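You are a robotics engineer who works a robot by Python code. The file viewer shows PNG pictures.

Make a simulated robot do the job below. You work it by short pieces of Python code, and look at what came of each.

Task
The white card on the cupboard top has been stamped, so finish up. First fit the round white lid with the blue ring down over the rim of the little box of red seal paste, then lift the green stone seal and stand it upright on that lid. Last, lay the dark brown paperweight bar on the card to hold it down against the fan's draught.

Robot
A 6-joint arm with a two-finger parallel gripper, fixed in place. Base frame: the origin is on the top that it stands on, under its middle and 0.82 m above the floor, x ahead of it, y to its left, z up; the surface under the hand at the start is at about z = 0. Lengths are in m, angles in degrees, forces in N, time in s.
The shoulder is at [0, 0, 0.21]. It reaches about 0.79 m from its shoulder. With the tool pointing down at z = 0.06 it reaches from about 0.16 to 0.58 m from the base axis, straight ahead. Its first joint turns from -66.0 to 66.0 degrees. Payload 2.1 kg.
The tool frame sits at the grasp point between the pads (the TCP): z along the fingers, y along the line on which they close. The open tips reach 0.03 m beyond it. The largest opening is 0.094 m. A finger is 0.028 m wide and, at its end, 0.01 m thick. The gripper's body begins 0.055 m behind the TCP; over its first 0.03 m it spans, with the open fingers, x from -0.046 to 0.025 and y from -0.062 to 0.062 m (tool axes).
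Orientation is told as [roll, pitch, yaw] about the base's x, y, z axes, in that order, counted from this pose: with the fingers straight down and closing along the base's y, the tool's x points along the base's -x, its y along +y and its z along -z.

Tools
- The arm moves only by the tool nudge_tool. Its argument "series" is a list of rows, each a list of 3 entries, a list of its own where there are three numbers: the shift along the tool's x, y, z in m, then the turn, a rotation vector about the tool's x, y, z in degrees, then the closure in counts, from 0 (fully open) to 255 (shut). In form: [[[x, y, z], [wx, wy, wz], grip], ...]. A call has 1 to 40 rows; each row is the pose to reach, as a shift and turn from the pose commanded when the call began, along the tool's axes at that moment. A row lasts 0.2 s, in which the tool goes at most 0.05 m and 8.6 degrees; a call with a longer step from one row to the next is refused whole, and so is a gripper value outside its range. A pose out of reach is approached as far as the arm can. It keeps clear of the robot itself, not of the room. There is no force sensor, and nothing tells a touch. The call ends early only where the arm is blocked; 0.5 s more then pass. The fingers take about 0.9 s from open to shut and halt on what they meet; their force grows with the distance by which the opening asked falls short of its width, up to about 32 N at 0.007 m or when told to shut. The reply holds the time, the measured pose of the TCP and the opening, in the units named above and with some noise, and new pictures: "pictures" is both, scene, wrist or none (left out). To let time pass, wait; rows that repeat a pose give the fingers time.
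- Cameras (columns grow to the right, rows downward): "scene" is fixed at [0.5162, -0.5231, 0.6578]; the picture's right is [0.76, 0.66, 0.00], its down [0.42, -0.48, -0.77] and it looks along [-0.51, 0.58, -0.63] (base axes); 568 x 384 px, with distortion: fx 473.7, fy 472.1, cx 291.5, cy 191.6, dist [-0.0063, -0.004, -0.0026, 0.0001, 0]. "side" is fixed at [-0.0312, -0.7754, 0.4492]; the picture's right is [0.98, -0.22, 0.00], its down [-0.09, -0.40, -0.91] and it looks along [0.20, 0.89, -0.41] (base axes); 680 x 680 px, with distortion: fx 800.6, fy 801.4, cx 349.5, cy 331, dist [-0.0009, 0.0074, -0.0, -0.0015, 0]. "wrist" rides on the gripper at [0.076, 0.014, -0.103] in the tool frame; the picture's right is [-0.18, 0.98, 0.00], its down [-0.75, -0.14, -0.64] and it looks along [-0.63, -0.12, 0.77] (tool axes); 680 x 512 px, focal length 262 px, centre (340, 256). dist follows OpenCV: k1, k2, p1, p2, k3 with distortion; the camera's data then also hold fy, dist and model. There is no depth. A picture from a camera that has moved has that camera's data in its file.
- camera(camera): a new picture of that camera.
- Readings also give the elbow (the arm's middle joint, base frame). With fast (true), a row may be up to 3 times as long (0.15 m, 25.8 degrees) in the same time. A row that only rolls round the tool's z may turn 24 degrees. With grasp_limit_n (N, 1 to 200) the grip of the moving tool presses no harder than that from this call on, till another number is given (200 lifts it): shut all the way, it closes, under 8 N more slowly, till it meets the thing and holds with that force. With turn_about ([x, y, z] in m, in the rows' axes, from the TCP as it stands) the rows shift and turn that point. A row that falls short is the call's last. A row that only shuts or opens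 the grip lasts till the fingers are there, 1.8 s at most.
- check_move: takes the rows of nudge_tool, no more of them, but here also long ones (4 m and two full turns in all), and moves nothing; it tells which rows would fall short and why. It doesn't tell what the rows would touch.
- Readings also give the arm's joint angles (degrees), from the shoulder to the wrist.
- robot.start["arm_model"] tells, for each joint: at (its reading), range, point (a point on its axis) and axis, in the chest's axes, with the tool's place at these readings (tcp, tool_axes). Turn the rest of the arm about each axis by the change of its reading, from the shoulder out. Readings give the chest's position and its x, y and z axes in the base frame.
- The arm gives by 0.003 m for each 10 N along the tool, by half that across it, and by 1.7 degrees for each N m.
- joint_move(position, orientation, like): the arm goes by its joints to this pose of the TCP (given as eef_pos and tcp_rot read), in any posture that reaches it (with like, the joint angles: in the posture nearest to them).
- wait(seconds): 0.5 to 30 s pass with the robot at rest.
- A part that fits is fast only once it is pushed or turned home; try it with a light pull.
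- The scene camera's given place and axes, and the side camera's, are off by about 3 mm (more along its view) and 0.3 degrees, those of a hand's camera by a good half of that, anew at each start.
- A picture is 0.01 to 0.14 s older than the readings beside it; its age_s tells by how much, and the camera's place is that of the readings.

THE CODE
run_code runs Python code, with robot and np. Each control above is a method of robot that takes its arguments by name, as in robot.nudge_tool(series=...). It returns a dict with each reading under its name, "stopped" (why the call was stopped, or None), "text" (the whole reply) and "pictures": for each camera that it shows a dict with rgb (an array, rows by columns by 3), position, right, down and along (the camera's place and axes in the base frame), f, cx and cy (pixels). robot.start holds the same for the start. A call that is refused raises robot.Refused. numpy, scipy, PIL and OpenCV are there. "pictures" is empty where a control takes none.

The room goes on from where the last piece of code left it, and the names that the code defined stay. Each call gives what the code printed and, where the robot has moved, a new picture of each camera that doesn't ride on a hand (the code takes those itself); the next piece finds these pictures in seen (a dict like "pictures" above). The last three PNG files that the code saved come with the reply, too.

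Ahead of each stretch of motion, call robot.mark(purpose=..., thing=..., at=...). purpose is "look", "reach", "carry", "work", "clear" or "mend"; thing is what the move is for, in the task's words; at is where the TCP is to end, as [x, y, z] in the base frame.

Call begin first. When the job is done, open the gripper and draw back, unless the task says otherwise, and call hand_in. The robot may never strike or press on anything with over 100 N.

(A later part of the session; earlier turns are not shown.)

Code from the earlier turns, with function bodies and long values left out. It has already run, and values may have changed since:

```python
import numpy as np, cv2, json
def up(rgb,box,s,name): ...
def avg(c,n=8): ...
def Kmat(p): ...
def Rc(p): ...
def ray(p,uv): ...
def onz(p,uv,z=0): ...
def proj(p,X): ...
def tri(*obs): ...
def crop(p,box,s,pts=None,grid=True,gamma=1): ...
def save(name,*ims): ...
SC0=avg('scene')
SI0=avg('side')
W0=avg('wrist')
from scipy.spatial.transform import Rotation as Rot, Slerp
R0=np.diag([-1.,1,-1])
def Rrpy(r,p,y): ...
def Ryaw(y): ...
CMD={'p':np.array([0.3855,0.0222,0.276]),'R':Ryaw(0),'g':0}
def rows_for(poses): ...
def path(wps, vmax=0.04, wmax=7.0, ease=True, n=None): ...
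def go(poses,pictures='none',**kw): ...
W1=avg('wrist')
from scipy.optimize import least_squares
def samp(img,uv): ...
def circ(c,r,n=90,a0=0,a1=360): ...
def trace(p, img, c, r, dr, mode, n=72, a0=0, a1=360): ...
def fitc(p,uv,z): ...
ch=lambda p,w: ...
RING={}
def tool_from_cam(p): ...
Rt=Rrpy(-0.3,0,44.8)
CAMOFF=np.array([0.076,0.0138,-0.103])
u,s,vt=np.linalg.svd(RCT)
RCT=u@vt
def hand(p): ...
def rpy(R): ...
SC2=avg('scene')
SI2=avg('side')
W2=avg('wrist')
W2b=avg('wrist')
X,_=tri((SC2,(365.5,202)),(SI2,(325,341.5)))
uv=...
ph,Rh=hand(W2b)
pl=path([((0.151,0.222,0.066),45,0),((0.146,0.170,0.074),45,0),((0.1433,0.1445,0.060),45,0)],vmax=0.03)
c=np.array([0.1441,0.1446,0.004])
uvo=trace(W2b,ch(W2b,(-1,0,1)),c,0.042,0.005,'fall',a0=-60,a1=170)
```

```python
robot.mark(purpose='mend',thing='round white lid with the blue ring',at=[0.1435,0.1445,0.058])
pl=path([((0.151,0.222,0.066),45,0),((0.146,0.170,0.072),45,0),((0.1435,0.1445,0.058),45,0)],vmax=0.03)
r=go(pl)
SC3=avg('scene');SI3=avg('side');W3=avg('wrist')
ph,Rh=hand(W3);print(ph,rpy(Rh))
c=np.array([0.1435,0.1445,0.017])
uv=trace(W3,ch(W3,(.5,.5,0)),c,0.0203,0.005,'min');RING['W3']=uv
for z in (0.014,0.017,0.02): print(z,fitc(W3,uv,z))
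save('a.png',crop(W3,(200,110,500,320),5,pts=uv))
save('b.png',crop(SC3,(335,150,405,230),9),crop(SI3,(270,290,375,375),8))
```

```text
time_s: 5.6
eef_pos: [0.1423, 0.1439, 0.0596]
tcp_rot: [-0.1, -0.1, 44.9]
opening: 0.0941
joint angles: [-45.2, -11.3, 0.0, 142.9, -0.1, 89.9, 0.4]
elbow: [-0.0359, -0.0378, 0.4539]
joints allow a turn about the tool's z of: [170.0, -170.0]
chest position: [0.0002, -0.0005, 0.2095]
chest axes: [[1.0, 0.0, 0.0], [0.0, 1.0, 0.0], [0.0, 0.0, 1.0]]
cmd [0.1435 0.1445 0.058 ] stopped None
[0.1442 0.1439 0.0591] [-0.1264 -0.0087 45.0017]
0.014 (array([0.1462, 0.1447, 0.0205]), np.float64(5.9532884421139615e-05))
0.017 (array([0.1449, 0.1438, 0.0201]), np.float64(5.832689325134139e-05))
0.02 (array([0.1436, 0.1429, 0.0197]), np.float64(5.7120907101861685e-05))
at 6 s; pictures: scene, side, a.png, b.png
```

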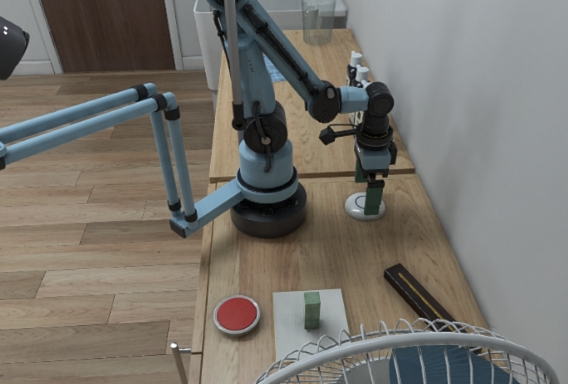

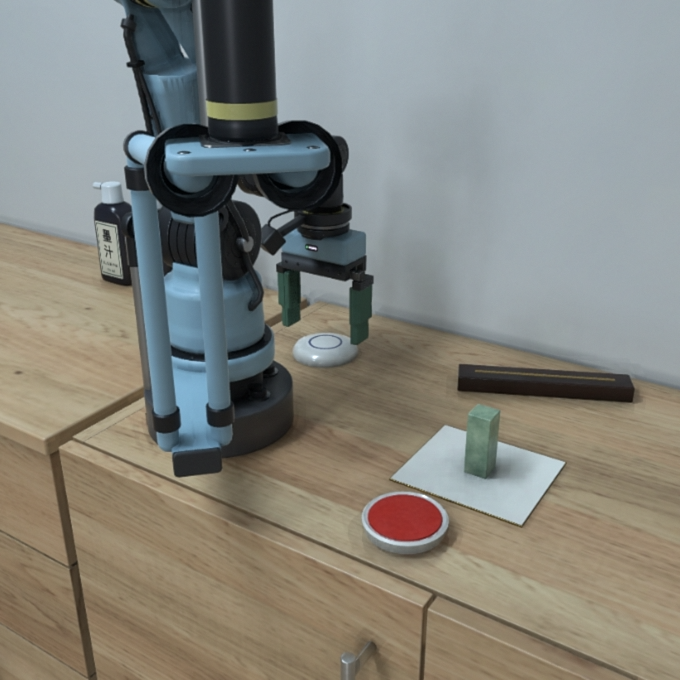

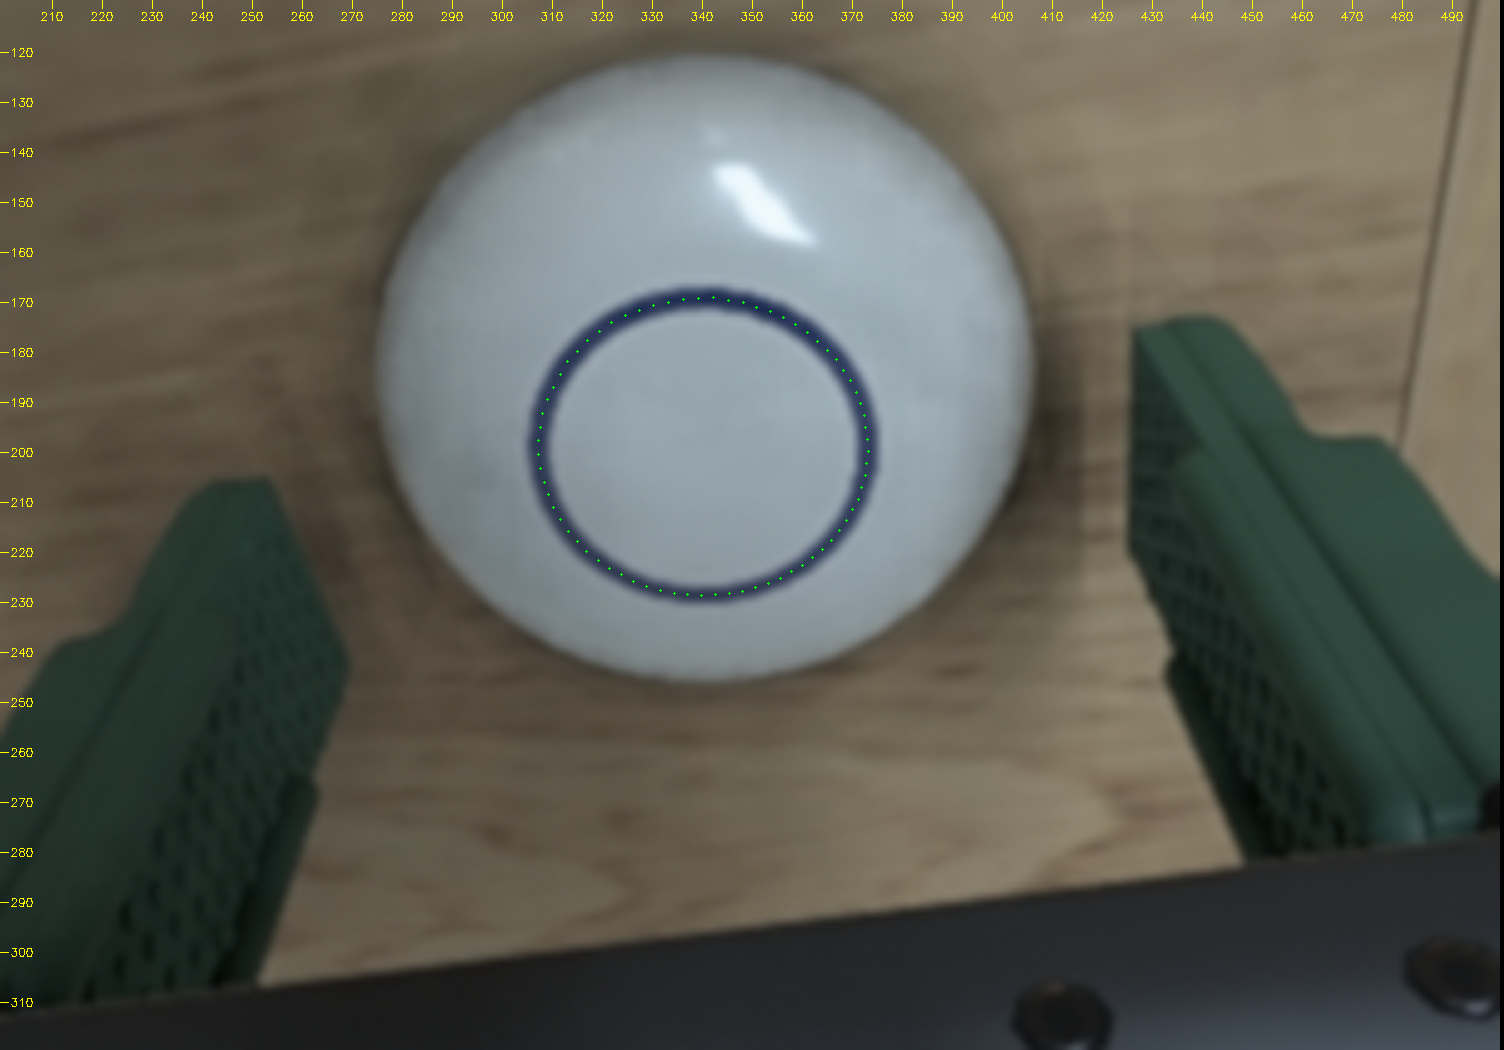

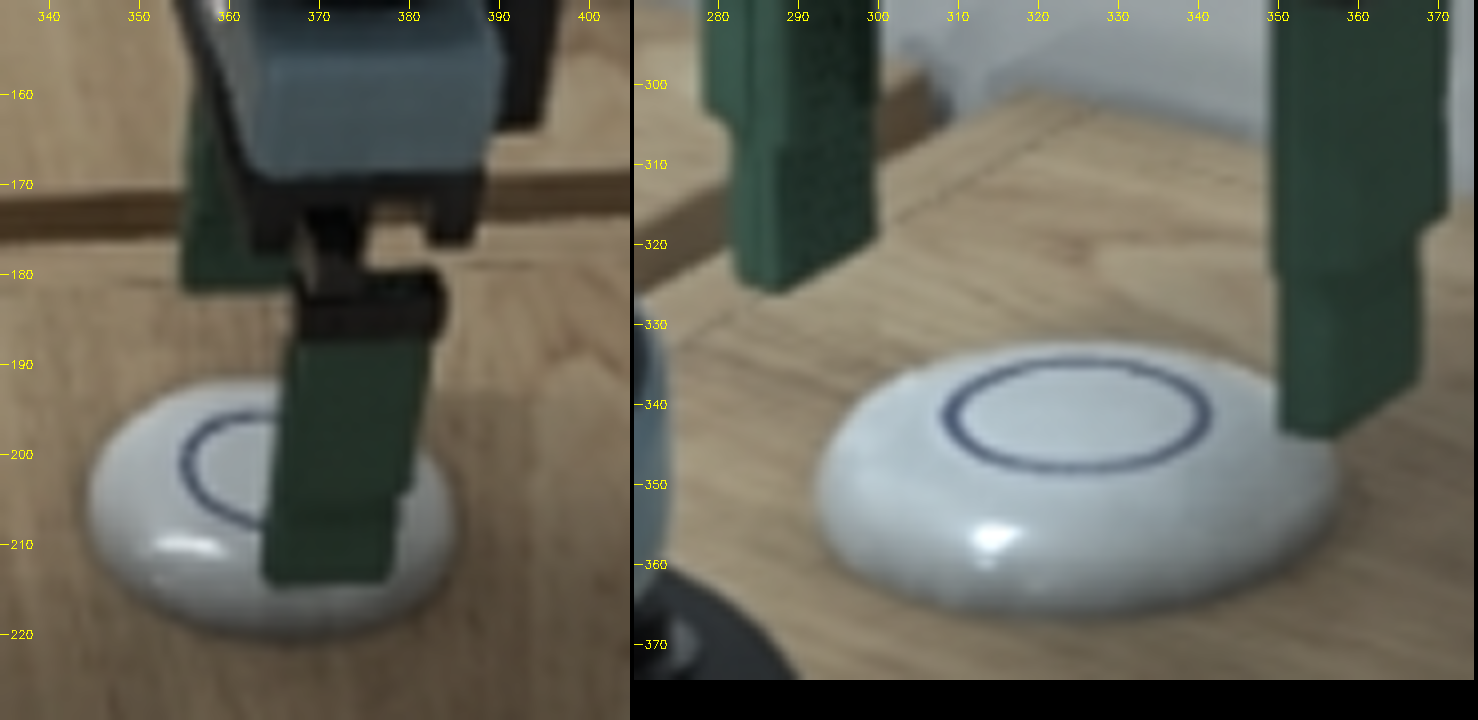

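```python
robot.mark(purpose='reach',thing='round white lid with the blue ring',at=[0.1435,0.1442,0.032])
r=go([((0.1435,0.1442,z),Ryaw(45),0) for z in (0.054,0.050,0.046,0.0425,0.040)])
W4=avg('wrist',4)
ph,Rh=hand(W4);print(ph,rpy(Rh))
uv=trace(W4,ch(W4,(.5,.5,0)),c,0.0203,0.005,'min');RING['W4']=uv
for z in (0.014,0.017,0.02): print(z,fitc(W4,uv,z))
save('a.png',crop(W4,(200,110,500,320),4,pts=uv))
```

```text
time_s: 6.8
eef_pos: [0.1439, 0.1436, 0.041]
tcp_rot: [-0.2, 0.0, 44.9]
opening: 0.0941
joint angles: [-45.2, -2.0, 0.0, 153.5, -0.2, 90.0, 0.4]
elbow: [-0.0077, -0.0037, 0.4583]
joints allow a turn about the tool's z of: [170.0, -170.0]
chest position: [0.0002, -0.0005, 0.2095]
chest axes: [[1.0, 0.0, 0.0], [0.0, 1.0, 0.0], [0.0, 0.0, 1.0]]
cmd [0.1435 0.1442 0.04  ] stopped None
[0.1435 0.1428 0.0401] [-0.1561 -0.0004 44.899 ]
0.014 (array([0.1453, 0.1432, 0.0207]), np.float64(7.658621264148461e-05))
0.017 (array([0.1438, 0.1422, 0.0202]), np.float64(7.480642996417577e-05))
0.02 (array([0.1422, 0.1412, 0.0197]), np.float64(7.302665520122294e-05))
at 7 s; pictures: scene, side, a.png
```

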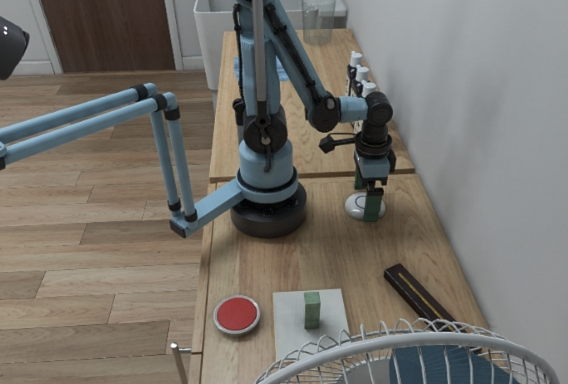

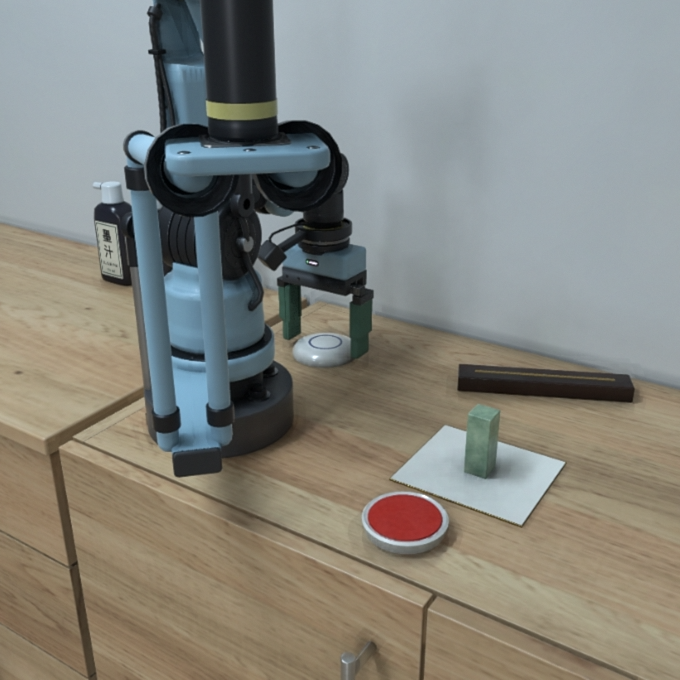

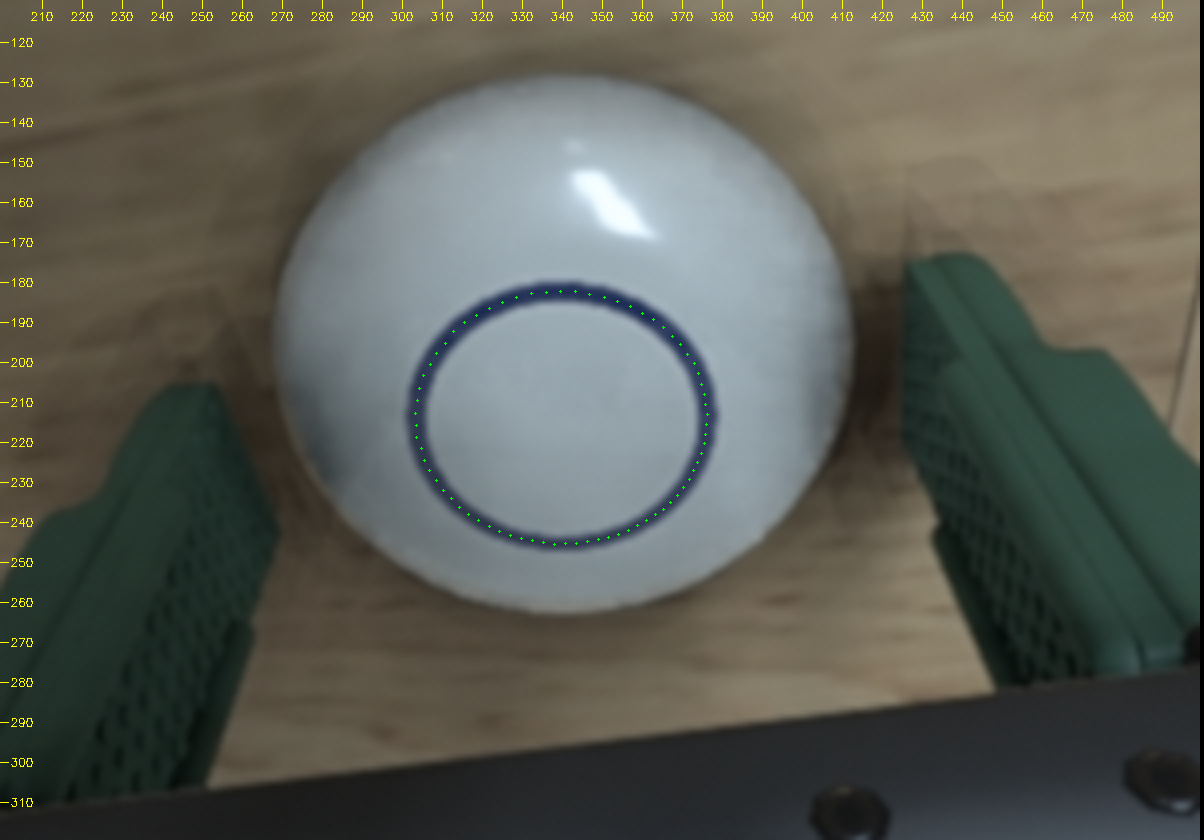

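```python
P_=np.array([0.1435,0.1442,0.032])
r=go([((0.1435,0.1442,0.036),Ryaw(45),0),((0.1435,0.1442,0.033),Ryaw(45),0),(P_,Ryaw(45),0),(P_,Ryaw(45),255)],grasp_limit_n=16)
SC5=avg('scene');SI5=avg('side');W5=avg('wrist')
ph,Rh=hand(W5);print(ph,rpy(Rh))
uv=trace(W5,ch(W5,(.5,.5,0)),c,0.0203,0.005,'min');RING['W5']=uv
for z in (0.014,0.017,0.02): print(z,fitc(W5,uv,z))
save('a.png',crop(W5,(200,110,500,320),5,pts=uv))
save('b.png',crop(SC5,(335,160,405,235),9),crop(SI5,(270,300,375,380),8))
```

```text
time_s: 9.0
eef_pos: [0.1424, 0.1433, 0.032]
tcp_rot: [-0.2, 0.0, 44.9]
opening: 0.083
joint angles: [-45.4, 1.9, 0.0, 157.9, -0.2, 90.0, 0.5]
elbow: [0.0058, 0.0058, 0.4584]
joints allow a turn about the tool's z of: [170.0, -170.0]
chest position: [0.0002, -0.0005, 0.2095]
chest axes: [[1.0, 0.0, 0.0], [0.0, 1.0, 0.0], [0.0, 0.0, 1.0]]
cmd [0.1435 0.1442 0.032 ] stopped None
[0.1439 0.1427 0.0314] [-0.1023 -0.0143 44.8708]
0.014 (array([0.1455, 0.1435, 0.0206]), np.float64(0.00010255292785299508))
0.017 (array([0.1439, 0.1424, 0.0201]), np.float64(9.999758628616407e-05))
0.02 (array([0.1422, 0.1413, 0.0195]), np.float64(9.744224966453649e-05))
at 9 s; pictures: scene, side, a.png, b.png
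```

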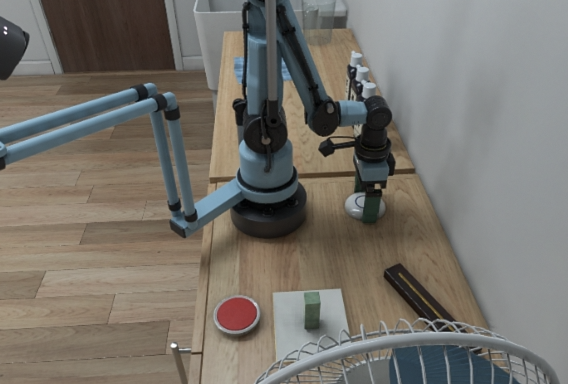

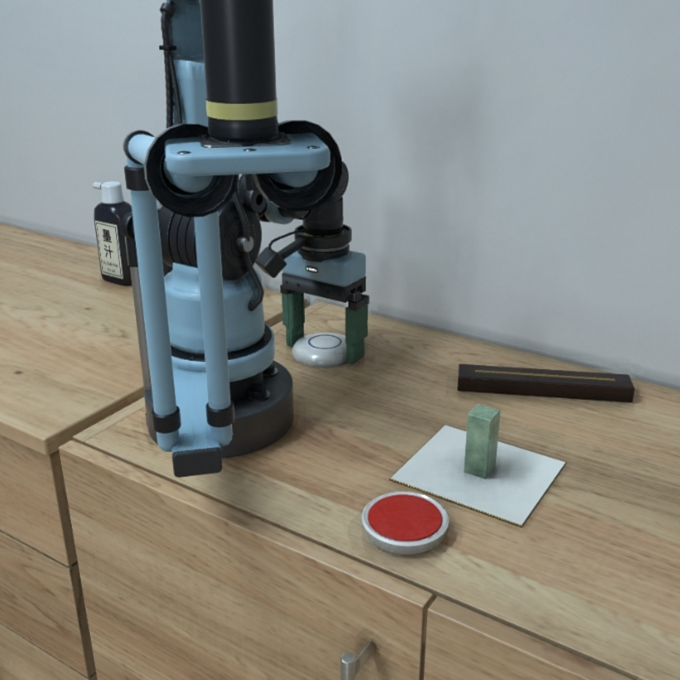

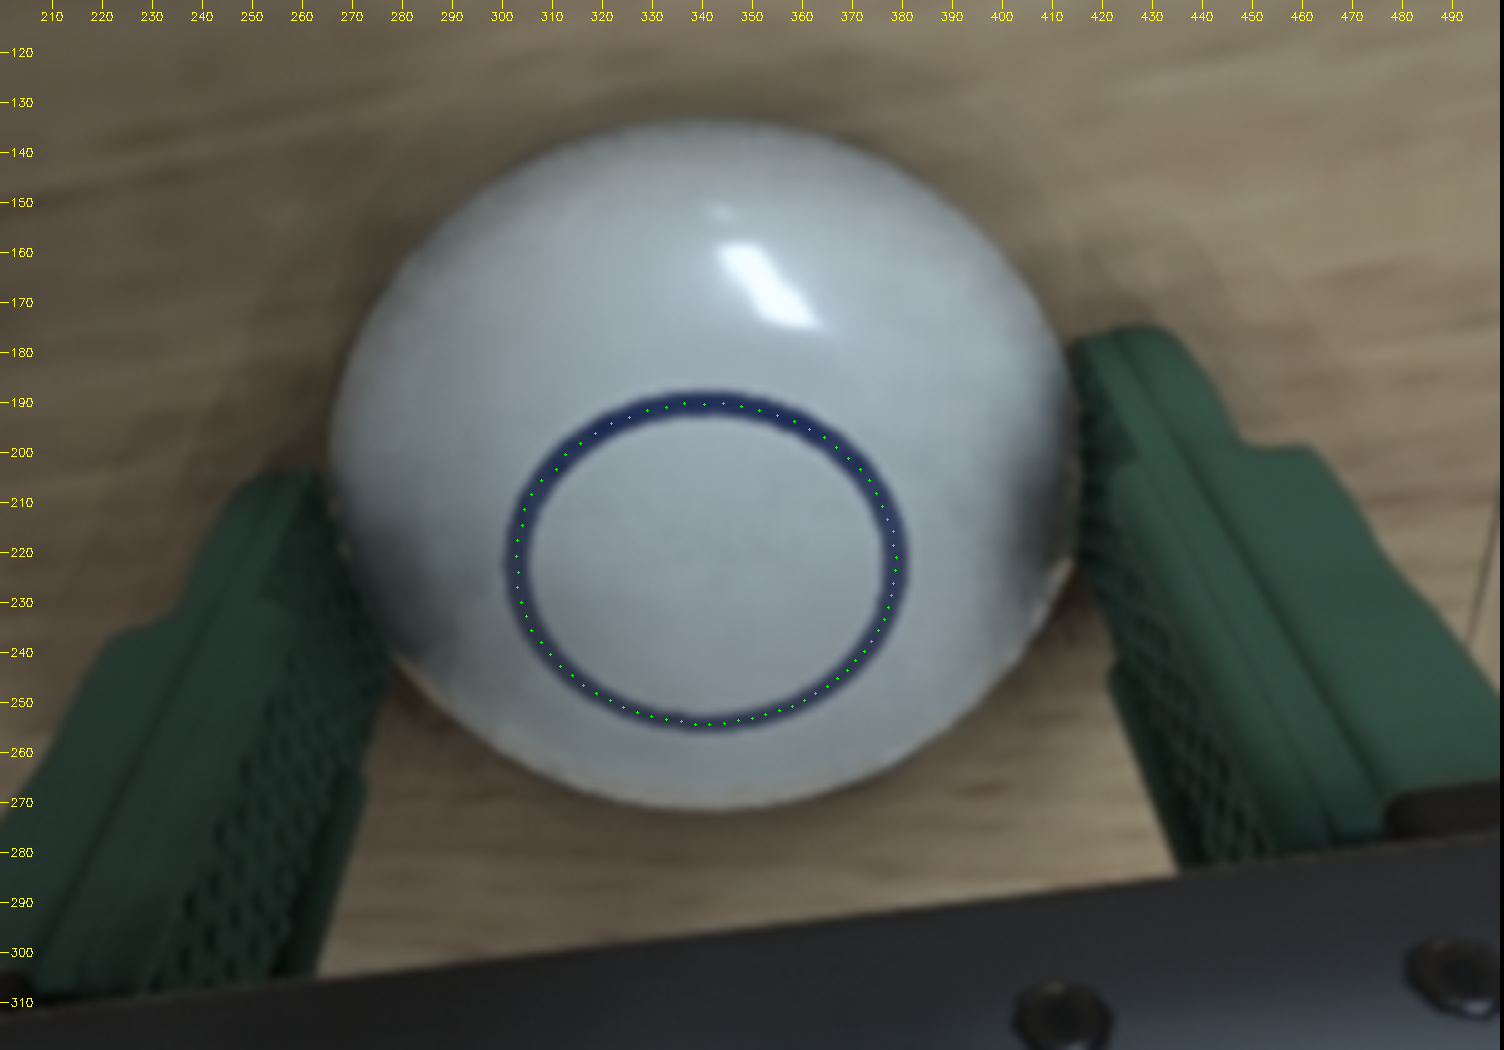

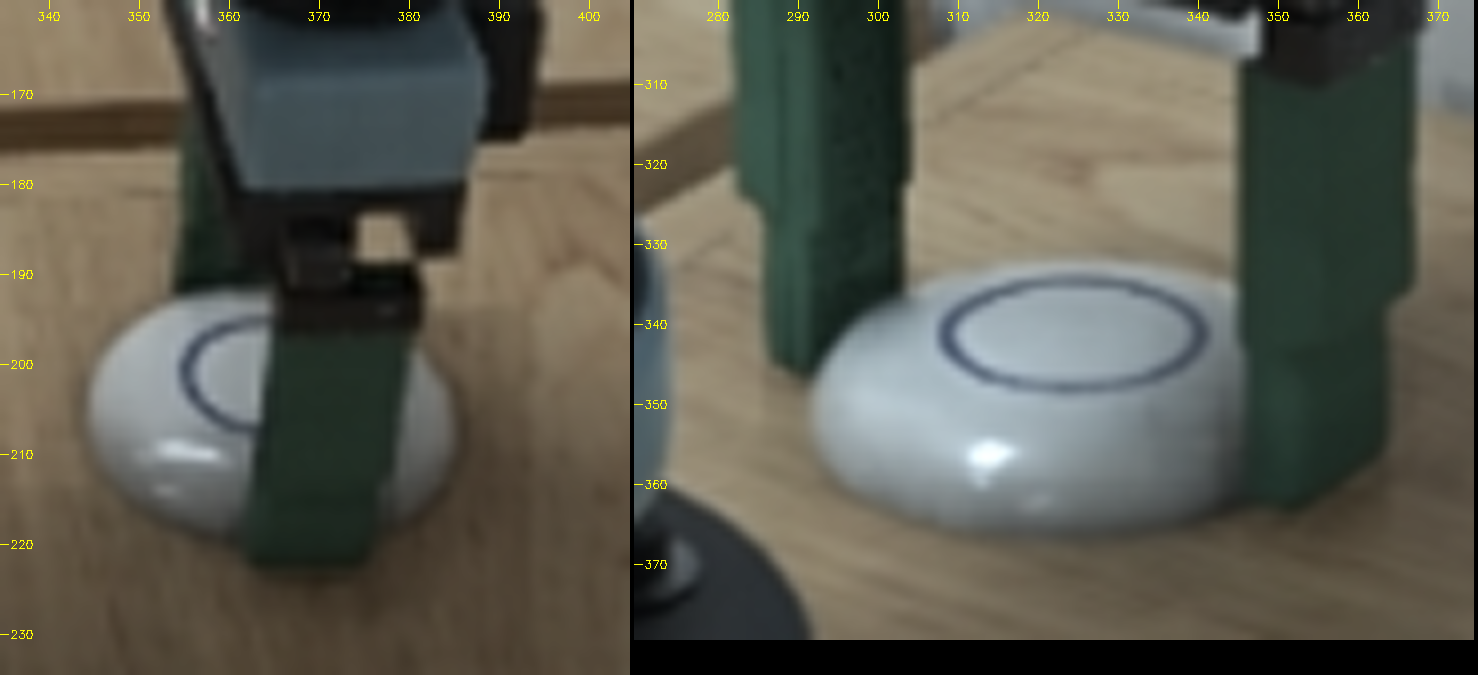

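```python
def trace_red(p,c):
    return trace(p,ch(p,(1,-1,0)),c,0.0325,0.004,'fall')
PASTE={}
for n,p,q in [('SI',SI0,(404.7,517.4)),('SC',SC0,(236.4,313.4))]:
    uv=trace_red(p,onz(p,q,0.015));PASTE[n]=uv
    for z in (0.013,0.015,0.017): print(n,z,fitc(p,uv,z))
pl=path([((0.148,0.140,0.062),44,255),((0.20,0.07,0.112),20,255),((0.215,-0.03,0.125),-8,255),((0.175,-0.15,0.122),-36,255),((0.145,-0.215,0.096),-45,255),((0.141,-0.2265,0.066),-45,255)],vmax=0.04)
for p,R,g in pl: print(p,rpy(R)[2].round(1),np.hypot(p[0]-0.2376,p[1]+0.154).round(3))
chk=robot.check_move(series=rows_for(pl))['text'];print(chk)
if 'every row' in chk:
    robot.mark(purpose='carry',thing='round white lid with the blue ring',at=[0.141,-0.2265,0.066])
    r=go(pl)
    SC6=avg('scene');SI6=avg('side');W6=avg('wrist')
    ph,Rh=hand(W6);print(ph,rpy(Rh))
    save('a.png',crop(W6,(0,0,680,400),2,grid=False))
    save('b.png',crop(SC6,(195,255,275,345),8),crop(SI6,(345,430,470,565),6))
```

```text
SI 0.013 (array([ 0.1406, -0.2208,  0.0328]), np.float64(0.00021353292645222947))
SI 0.015 (array([ 0.1398, -0.2233,  0.0327]), np.float64(0.0002125530872102147))
SI 0.017 (array([ 0.139 , -0.2259,  0.0325]), np.float64(0.00021157325781736888))
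SC 0.013 (array([ 0.1391, -0.226 ,  0.0323]), np.float64(0.0002064791295933818))
SC 0.015 (array([ 0.1402, -0.2269,  0.0322]), np.float64(0.00020583810607393473))
SC 0.017 (array([ 0.1414, -0.2278,  0.0321]), np.float64(0.00020519708840266646))
[0.145  0.1429 0.0462] 44.7 0.311
[0.1529 0.1351 0.0722] 42.5 0.301
[0.1702 0.1166 0.0912] 36.1 0.279
[0.1849 0.0983 0.1019] 29.5 0.258
[0.1965 0.0793 0.1094] 23.0 0.237
[0.203  0.0585 0.1146] 16.5 0.215
[0.208  0.0363 0.119 ] 9.9 0.193
[0.212  0.0131 0.1224] 3.4 0.169
[ 0.2144 -0.0112  0.1245] -3.1 0.145
[ 0.2148 -0.0364  0.125 ] -9.7 0.12
[ 0.2102 -0.0616  0.1248] -16.2 0.096
[ 0.2013 -0.0874  0.1243] -22.7 0.076
[ 0.1895 -0.1156  0.1235] -29.2 0.062
[ 0.1757 -0.1483  0.1221] -35.7 0.062
[ 0.1606 -0.1816  0.1152] -41.2 0.082
[ 0.1463 -0.2119  0.0991] -44.9 0.108
[ 0.1418 -0.2236  0.0781] -45.0 0.118
[ 0.141  -0.2265  0.066 ] -45.0 0.121
every row is in reach
time_s: 13.0
eef_pos: [0.1397, -0.2275, 0.0636]
tcp_rot: [-0.1, 0.1, -44.8]
opening: 0.083
joint angles: [58.4, 3.8, 0.0, 142.9, -0.1, 90.1, -13.6]
elbow: [0.0075, -0.0145, 0.4583]
joints allow a turn about the tool's z of: [180.0, -150.0]
chest position: [0.0002, -0.0005, 0.2095]
chest axes: [[1.0, 0.0, 0.0], [0.0, 1.0, 0.0], [0.0, 0.0, 1.0]]
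cmd [ 0.141  -0.2265  0.066 ] stopped None
[ 0.1412 -0.2266  0.0638] [  0.0054   0.1713 -44.6316]
at 13 s; pictures: scene, side, a.png, b.png
```

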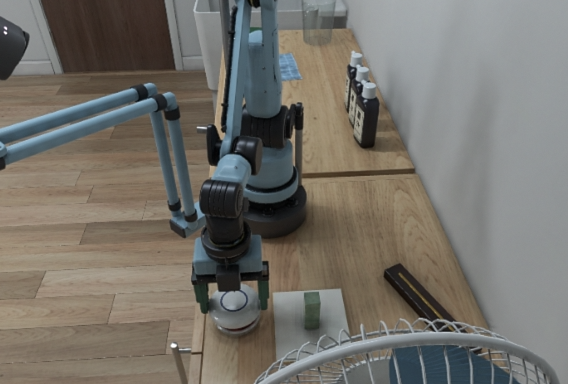

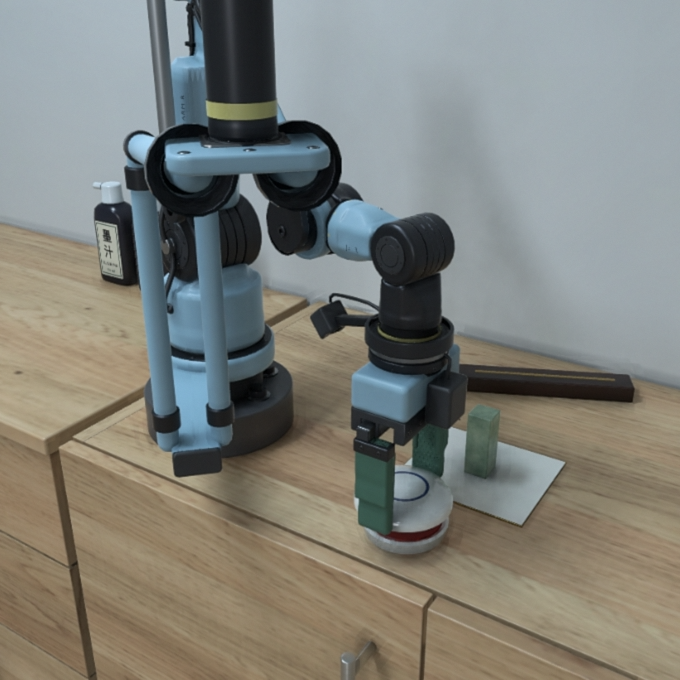

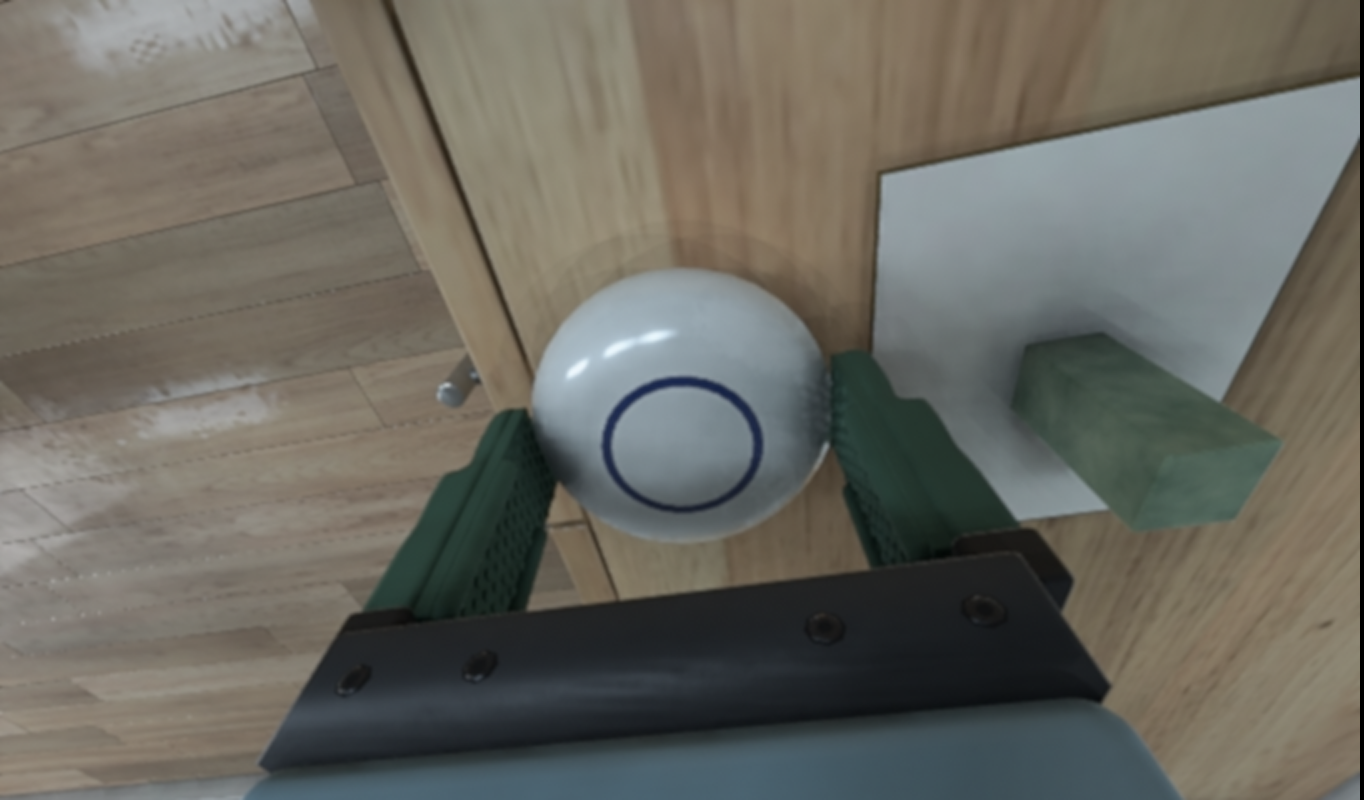

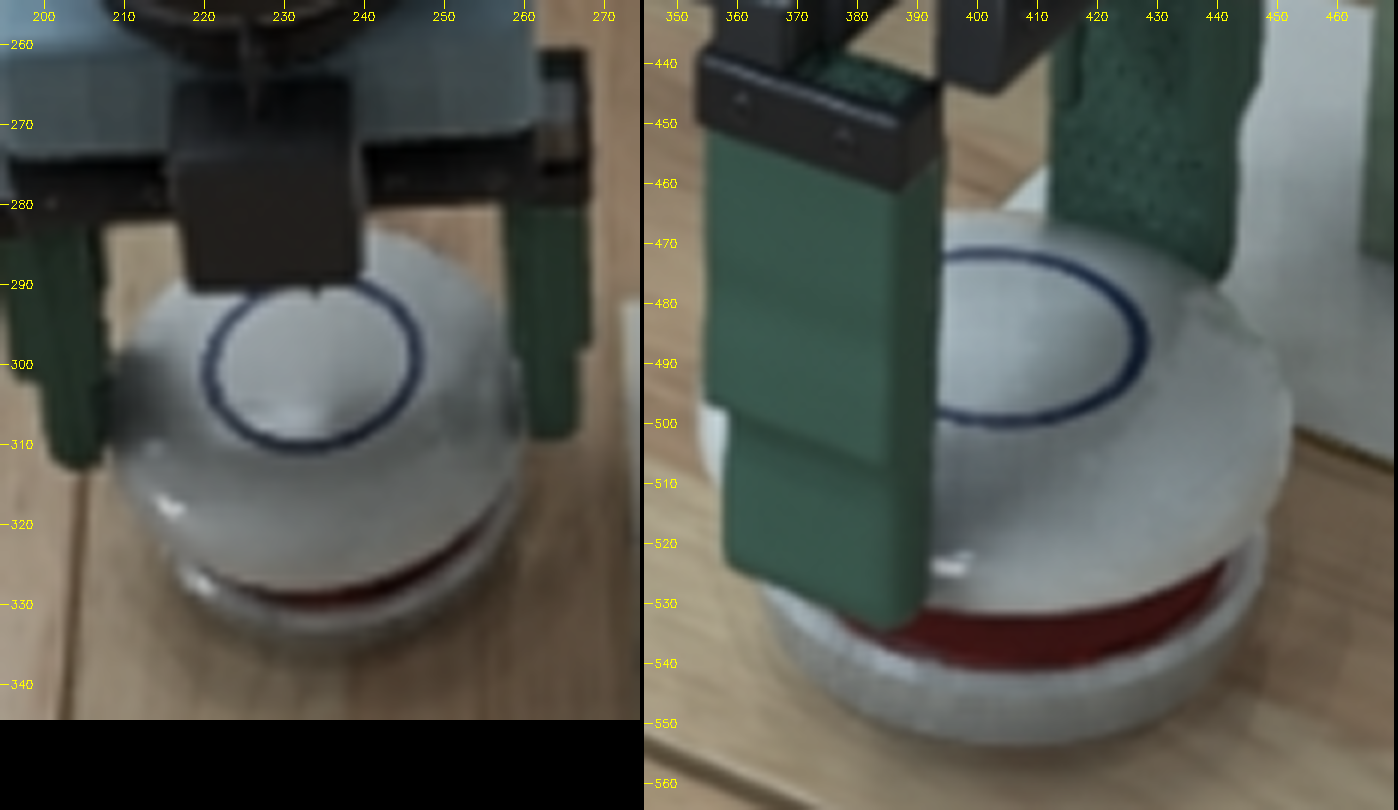

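```python
def ringfit(p,c,a0,a1,z):
    uv=trace(p,ch(p,(.5,.5,0)),c,0.0203,0.004,'min',n=60,a0=a0,a1=a1)
    return uv
uvS=ringfit(SC6,onz(SC6,(233.5,300),0.05),-165,85,0.05)
uvI=ringfit(SI6,onz(SI6,(403.5,486),0.05),-120,85,0.05)
uvW=trace(W6,ch(W6,(.5,.5,0)),onz(W6,(341,222),0.05),0.0203,0.005,'min')
print('wrist ring px shift',uvW.mean(0)-RING['W5'].mean(0))
def fitr(p,uv,z,r):
    X=np.array([onz(p,q,z) for q in uv])[:,:2]
    f=lambda t:np.linalg.norm(X-t[:2],axis=1)-r
    s=least_squares(f,X.mean(0),loss='soft_l1',f_scale=0.0003); return s.x,np.std(f(s.x))
for z in (0.047,0.049,0.051):
    print(z,'SC',fitc(SC6,uvS,z),'SI',fitc(SI6,uvI,z),'W',fitc(W6,uvW,z))
def cen(p,uv,z):
    t,_=fitc(p,uv,z); return proj(p,[t[0],t[1],z])[0]
Lr=tri((SC6,cen(SC6,uvS,0.05)),(SI6,cen(SI6,uvI,0.05)));print('ring',Lr)
Pc=tri((SC0,cen(SC0,PASTE['SC'],0.015)),(SI0,cen(SI0,PASTE['SI'],0.015)));print('paste',Pc)
# outer rim
RIM={}
for n,p in (('SC',SC0),('SI',SI0)):
    c0=onz(p,proj(p,Pc[0])[0],0.015)
    uv=trace(p,ch(p,(0,0.3,.7)),c0,0.038,0.0025,'fall');RIM[n]=uv
    print(n,'rim',fitc(p,uv,0.015),fitc(p,uv,0.016))
save('a.png',crop(SC6,(195,270,275,345),9,pts=uvS),crop(SI6,(345,455,470,565),6,pts=uvI))
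save('b.png',crop(SC0,(205,285,270,345),9,pts=np.vstack([RIM['SC'],PASTE['SC']])),crop(SI0,(352,482,458,565),8,pts=np.vstack([RIM['SI'],PASTE['SI']])))
```

```text
wrist ring px shift [-1.6206 -2.2383]
0.047 SC (array([ 0.1375, -0.2268,  0.0205]), np.float64(0.00011984319506676498)) SI (array([ 0.1381, -0.2221,  0.0208]), np.float64(9.173335900182272e-05)) W (array([ 0.1418, -0.2277,  0.0204]), np.float64(7.412873637179184e-05))
0.049 SC (array([ 0.1387, -0.2277,  0.0204]), np.float64(0.00011945066192581954)) SI (array([ 0.1373, -0.2248,  0.0207]), np.float64(9.127697129776989e-05)) W (array([ 0.141 , -0.2266,  0.0201]), np.float64(7.289314574363089e-05))
0.051 SC (array([ 0.1399, -0.2287,  0.0203]), np.float64(0.00011905813010521191)) SI (array([ 0.1364, -0.2276,  0.0206]), np.float64(9.082058740368894e-05)) W (array([ 0.1403, -0.2256,  0.0197]), np.float64(7.165756292980506e-05))
ring (array([ 0.1376, -0.2266,  0.049 ]), [0.0012291517994113712, 0.0012291517994113292])
paste (array([ 0.1398, -0.2262,  0.016 ]), [0.0012071877337299288, 0.0012071877337298854])
SC rim (array([ 0.1407, -0.2273,  0.0379]), np.float64(0.00040782958759427674)) (array([ 0.1413, -0.2277,  0.0379]), np.float64(0.0004071891811505037))
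SI rim (array([ 0.1398, -0.2243,  0.0383]), np.float64(0.0002964102011434633)) (array([ 0.1394, -0.2256,  0.0382]), np.float64(0.000295722699950575))
at 13 s; pictures: a.png, b.png
```

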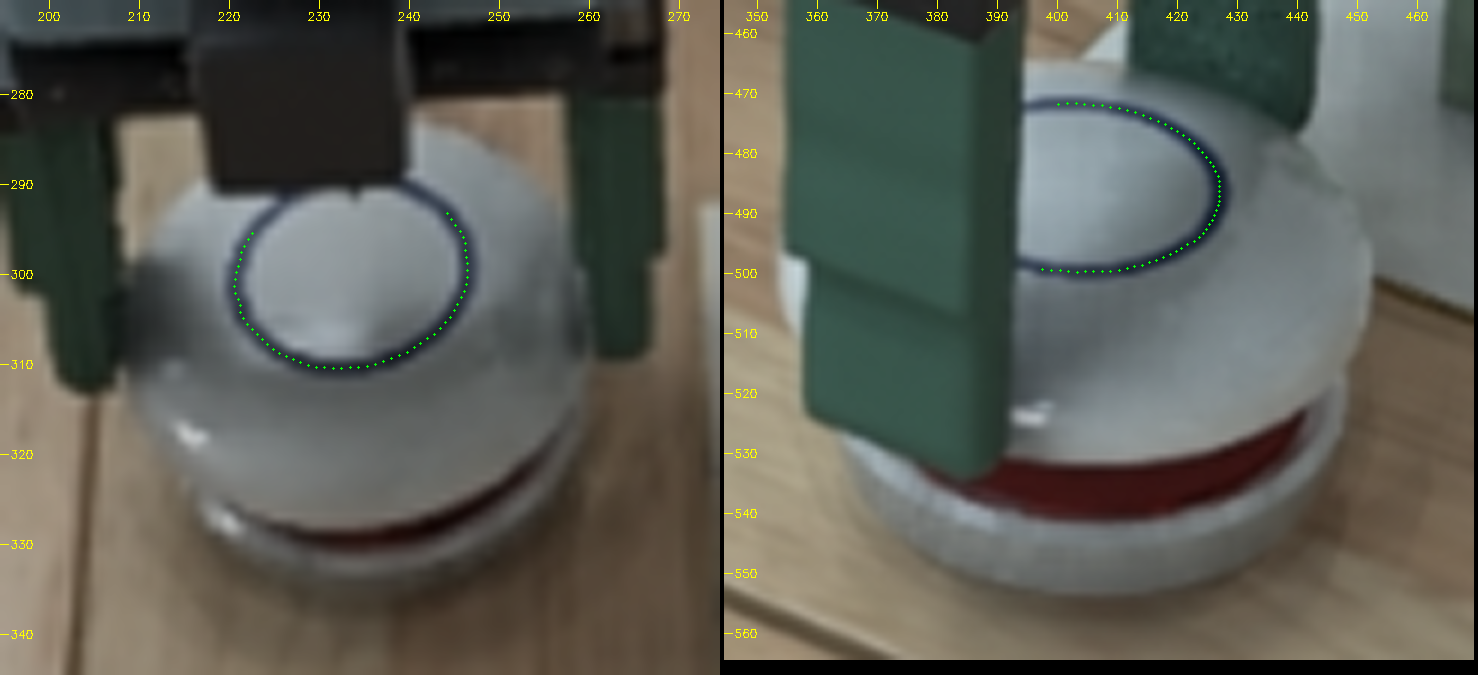

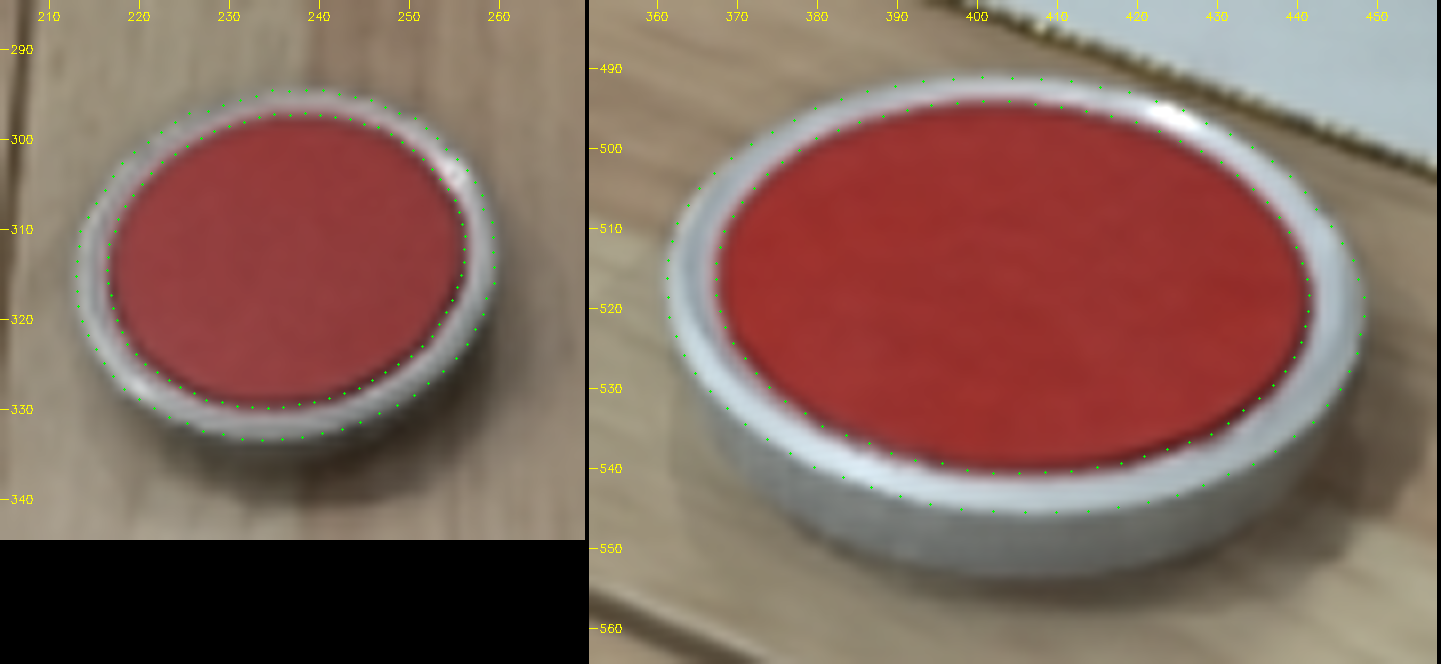

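```python
robot.mark(purpose='carry',thing='round white lid with the blue ring',at=[0.1432,-0.2262,0.042])
r=go([((0.1425,-0.2263,0.061),Ryaw(-45),255),((0.1432,-0.2262,0.056),Ryaw(-45),255),((0.1432,-0.2262,0.0535),Ryaw(-45),255)])
def measure_ring(z,tag):
    SC=avg('scene');SI=avg('side');W=avg('wrist',3)
    ph,Rh=hand(W);print('hand',ph,rpy(Rh))
    c=np.array([0.1398,-0.2262,z])
    cs=onz(SC,proj(SC,c+[0.0008,-0.001,0])[0],z);ci=onz(SI,proj(SI,c+[-0.0005,0.0015,0])[0],z)
    for it in range(2):
        uS=ringfit(SC,cs,-165,85,z);uI=ringfit(SI,ci,-120,85,z)
        cs=np.r_[fitc(SC,uS,z)[0][:2],z];ci=np.r_[fitc(SI,uI,z)[0][:2],z]
    L=tri((SC,proj(SC,cs)[0]),(SI,proj(SI,ci)[0]));print('ring',L,'to paste',Pc[0]-L[0], fitc(SC,uS,z),fitc(SI,uI,z))
    save('a.png',crop(SC,(195,270,275,345),9,pts=uS),crop(SI,(345,455,470,565),6,pts=uI))
    return SC,SI,W,L[0]
SC7,SI7,W7,L7=measure_ring(0.037,'7')
```

```text
time_s: 14.0
eef_pos: [0.143, -0.2283, 0.0535]
tcp_rot: [-0.1, 0.1, -44.7]
opening: 0.083
joint angles: [57.8, 7.2, 0.0, 146.7, -0.1, 90.1, -13.1]
elbow: [0.017, -0.0252, 0.4593]
joints allow a turn about the tool's z of: [180.0, -160.0]
chest position: [0.0002, -0.0005, 0.2095]
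chest axes: [[1.0, 0.0, 0.0], [0.0, 1.0, 0.0], [0.0, 0.0, 1.0]]
cmd [ 0.1432 -0.2262  0.0535] stopped None
hand [ 0.1433 -0.2265  0.0536] [ -0.1188   0.1284 -44.6302]
ring (array([ 0.1399, -0.2259,  0.0375]), [0.0011833824566085723, 0.0011833824566085114]) to paste [-0.0002 -0.0004 -0.0215] (array([ 0.1407, -0.2267,  0.0204]), np.float64(0.00013296826504849231)) (array([ 0.1398, -0.2235,  0.0207]), np.float64(8.379479337663448e-05))
at 14 s; pictures: scene, side, a.png
```

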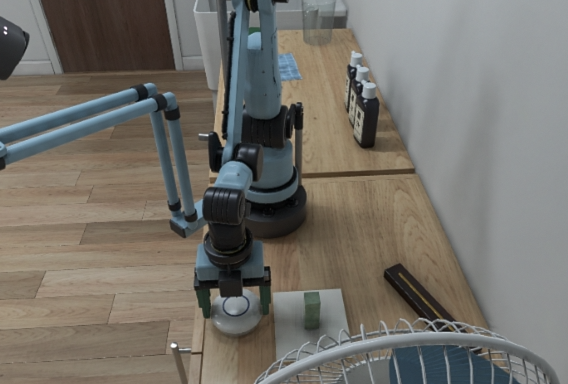

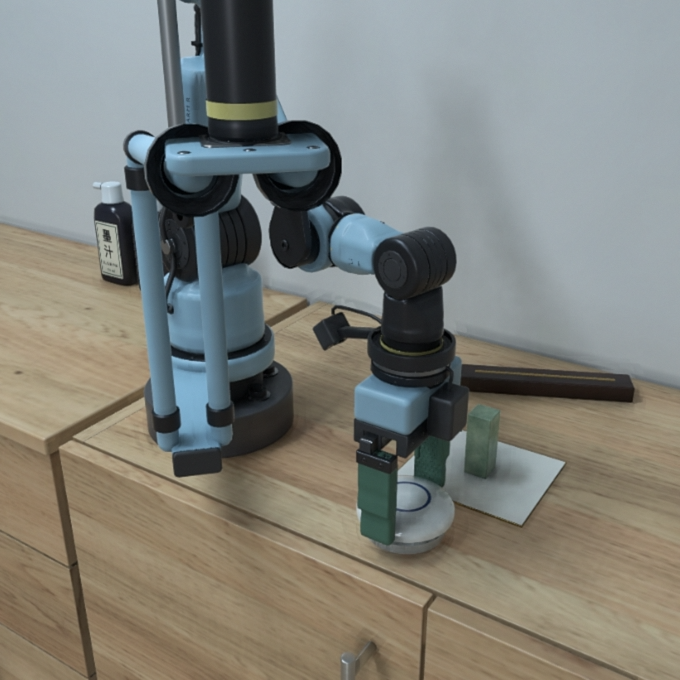

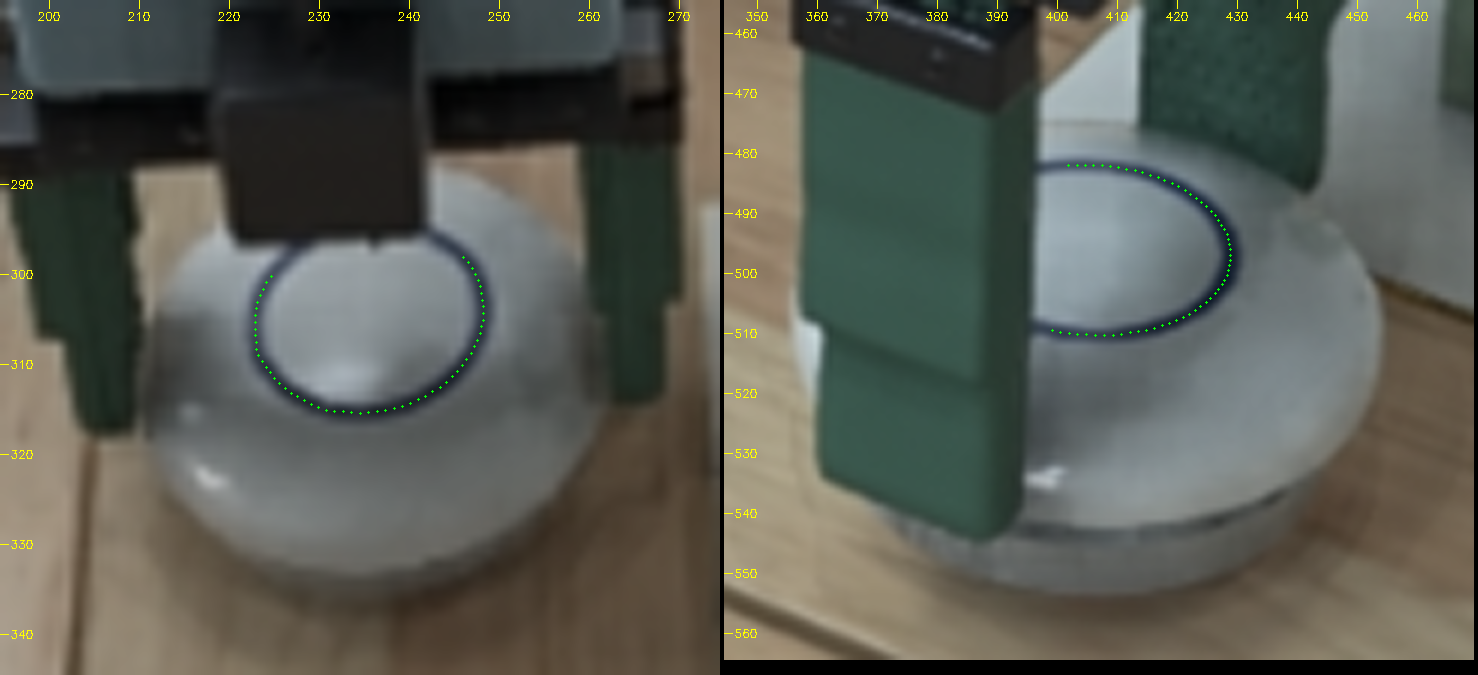

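```python
robot.mark(purpose='work',thing='round white lid with the blue ring',at=[0.143,-0.2265,0.040])
r=go([((0.1431,-0.2265,z),Ryaw(-45),255) for z in (0.0505,0.0478,0.0452,0.0428,0.041)])
SC8,SI8,W8,L8=measure_ring(0.026,'8')
uvW=trace(W8,ch(W8,(.5,.5,0)),onz(W8,(341,222),0.026),0.0203,0.005,'min')
h,_=hand(W8);print(fitc(W8,uvW,h[2]-0.0146),h)
```

```text
time_s: 15.3
eef_pos: [0.1417, -0.2272, 0.0413]
tcp_rot: [-0.1, 0.0, -44.7]
opening: 0.0828
joint angles: [57.8, 10.7, 0.0, 150.9, -0.2, 90.0, -13.0]
elbow: [0.0234, -0.0394, 0.4537]
joints allow a turn about the tool's z of: [180.0, -160.0]
chest position: [0.0002, -0.0005, 0.2095]
chest axes: [[1.0, 0.0, 0.0], [0.0, 1.0, 0.0], [0.0, 0.0, 1.0]]
cmd [ 0.1431 -0.2265  0.041 ] stopped None
hand [ 0.1434 -0.2271  0.0403] [ -0.1535   0.0051 -44.6933]
ring (array([ 0.1402, -0.2261,  0.0258]), [0.0012311037211447937, 0.0012311037211447551]) to paste [-0.0004 -0.0001 -0.0098] (array([ 0.1413, -0.2273,  0.0204]), np.float64(0.00012996162941224717)) (array([ 0.1398, -0.2246,  0.0209]), np.float64(0.00010686348394102958))
(array([ 0.1433, -0.2272,  0.0201]), np.float64(6.676075732218851e-05)) [ 0.1434 -0.2271  0.0403]
at 15 s; pictures: scene, side, a.png
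```

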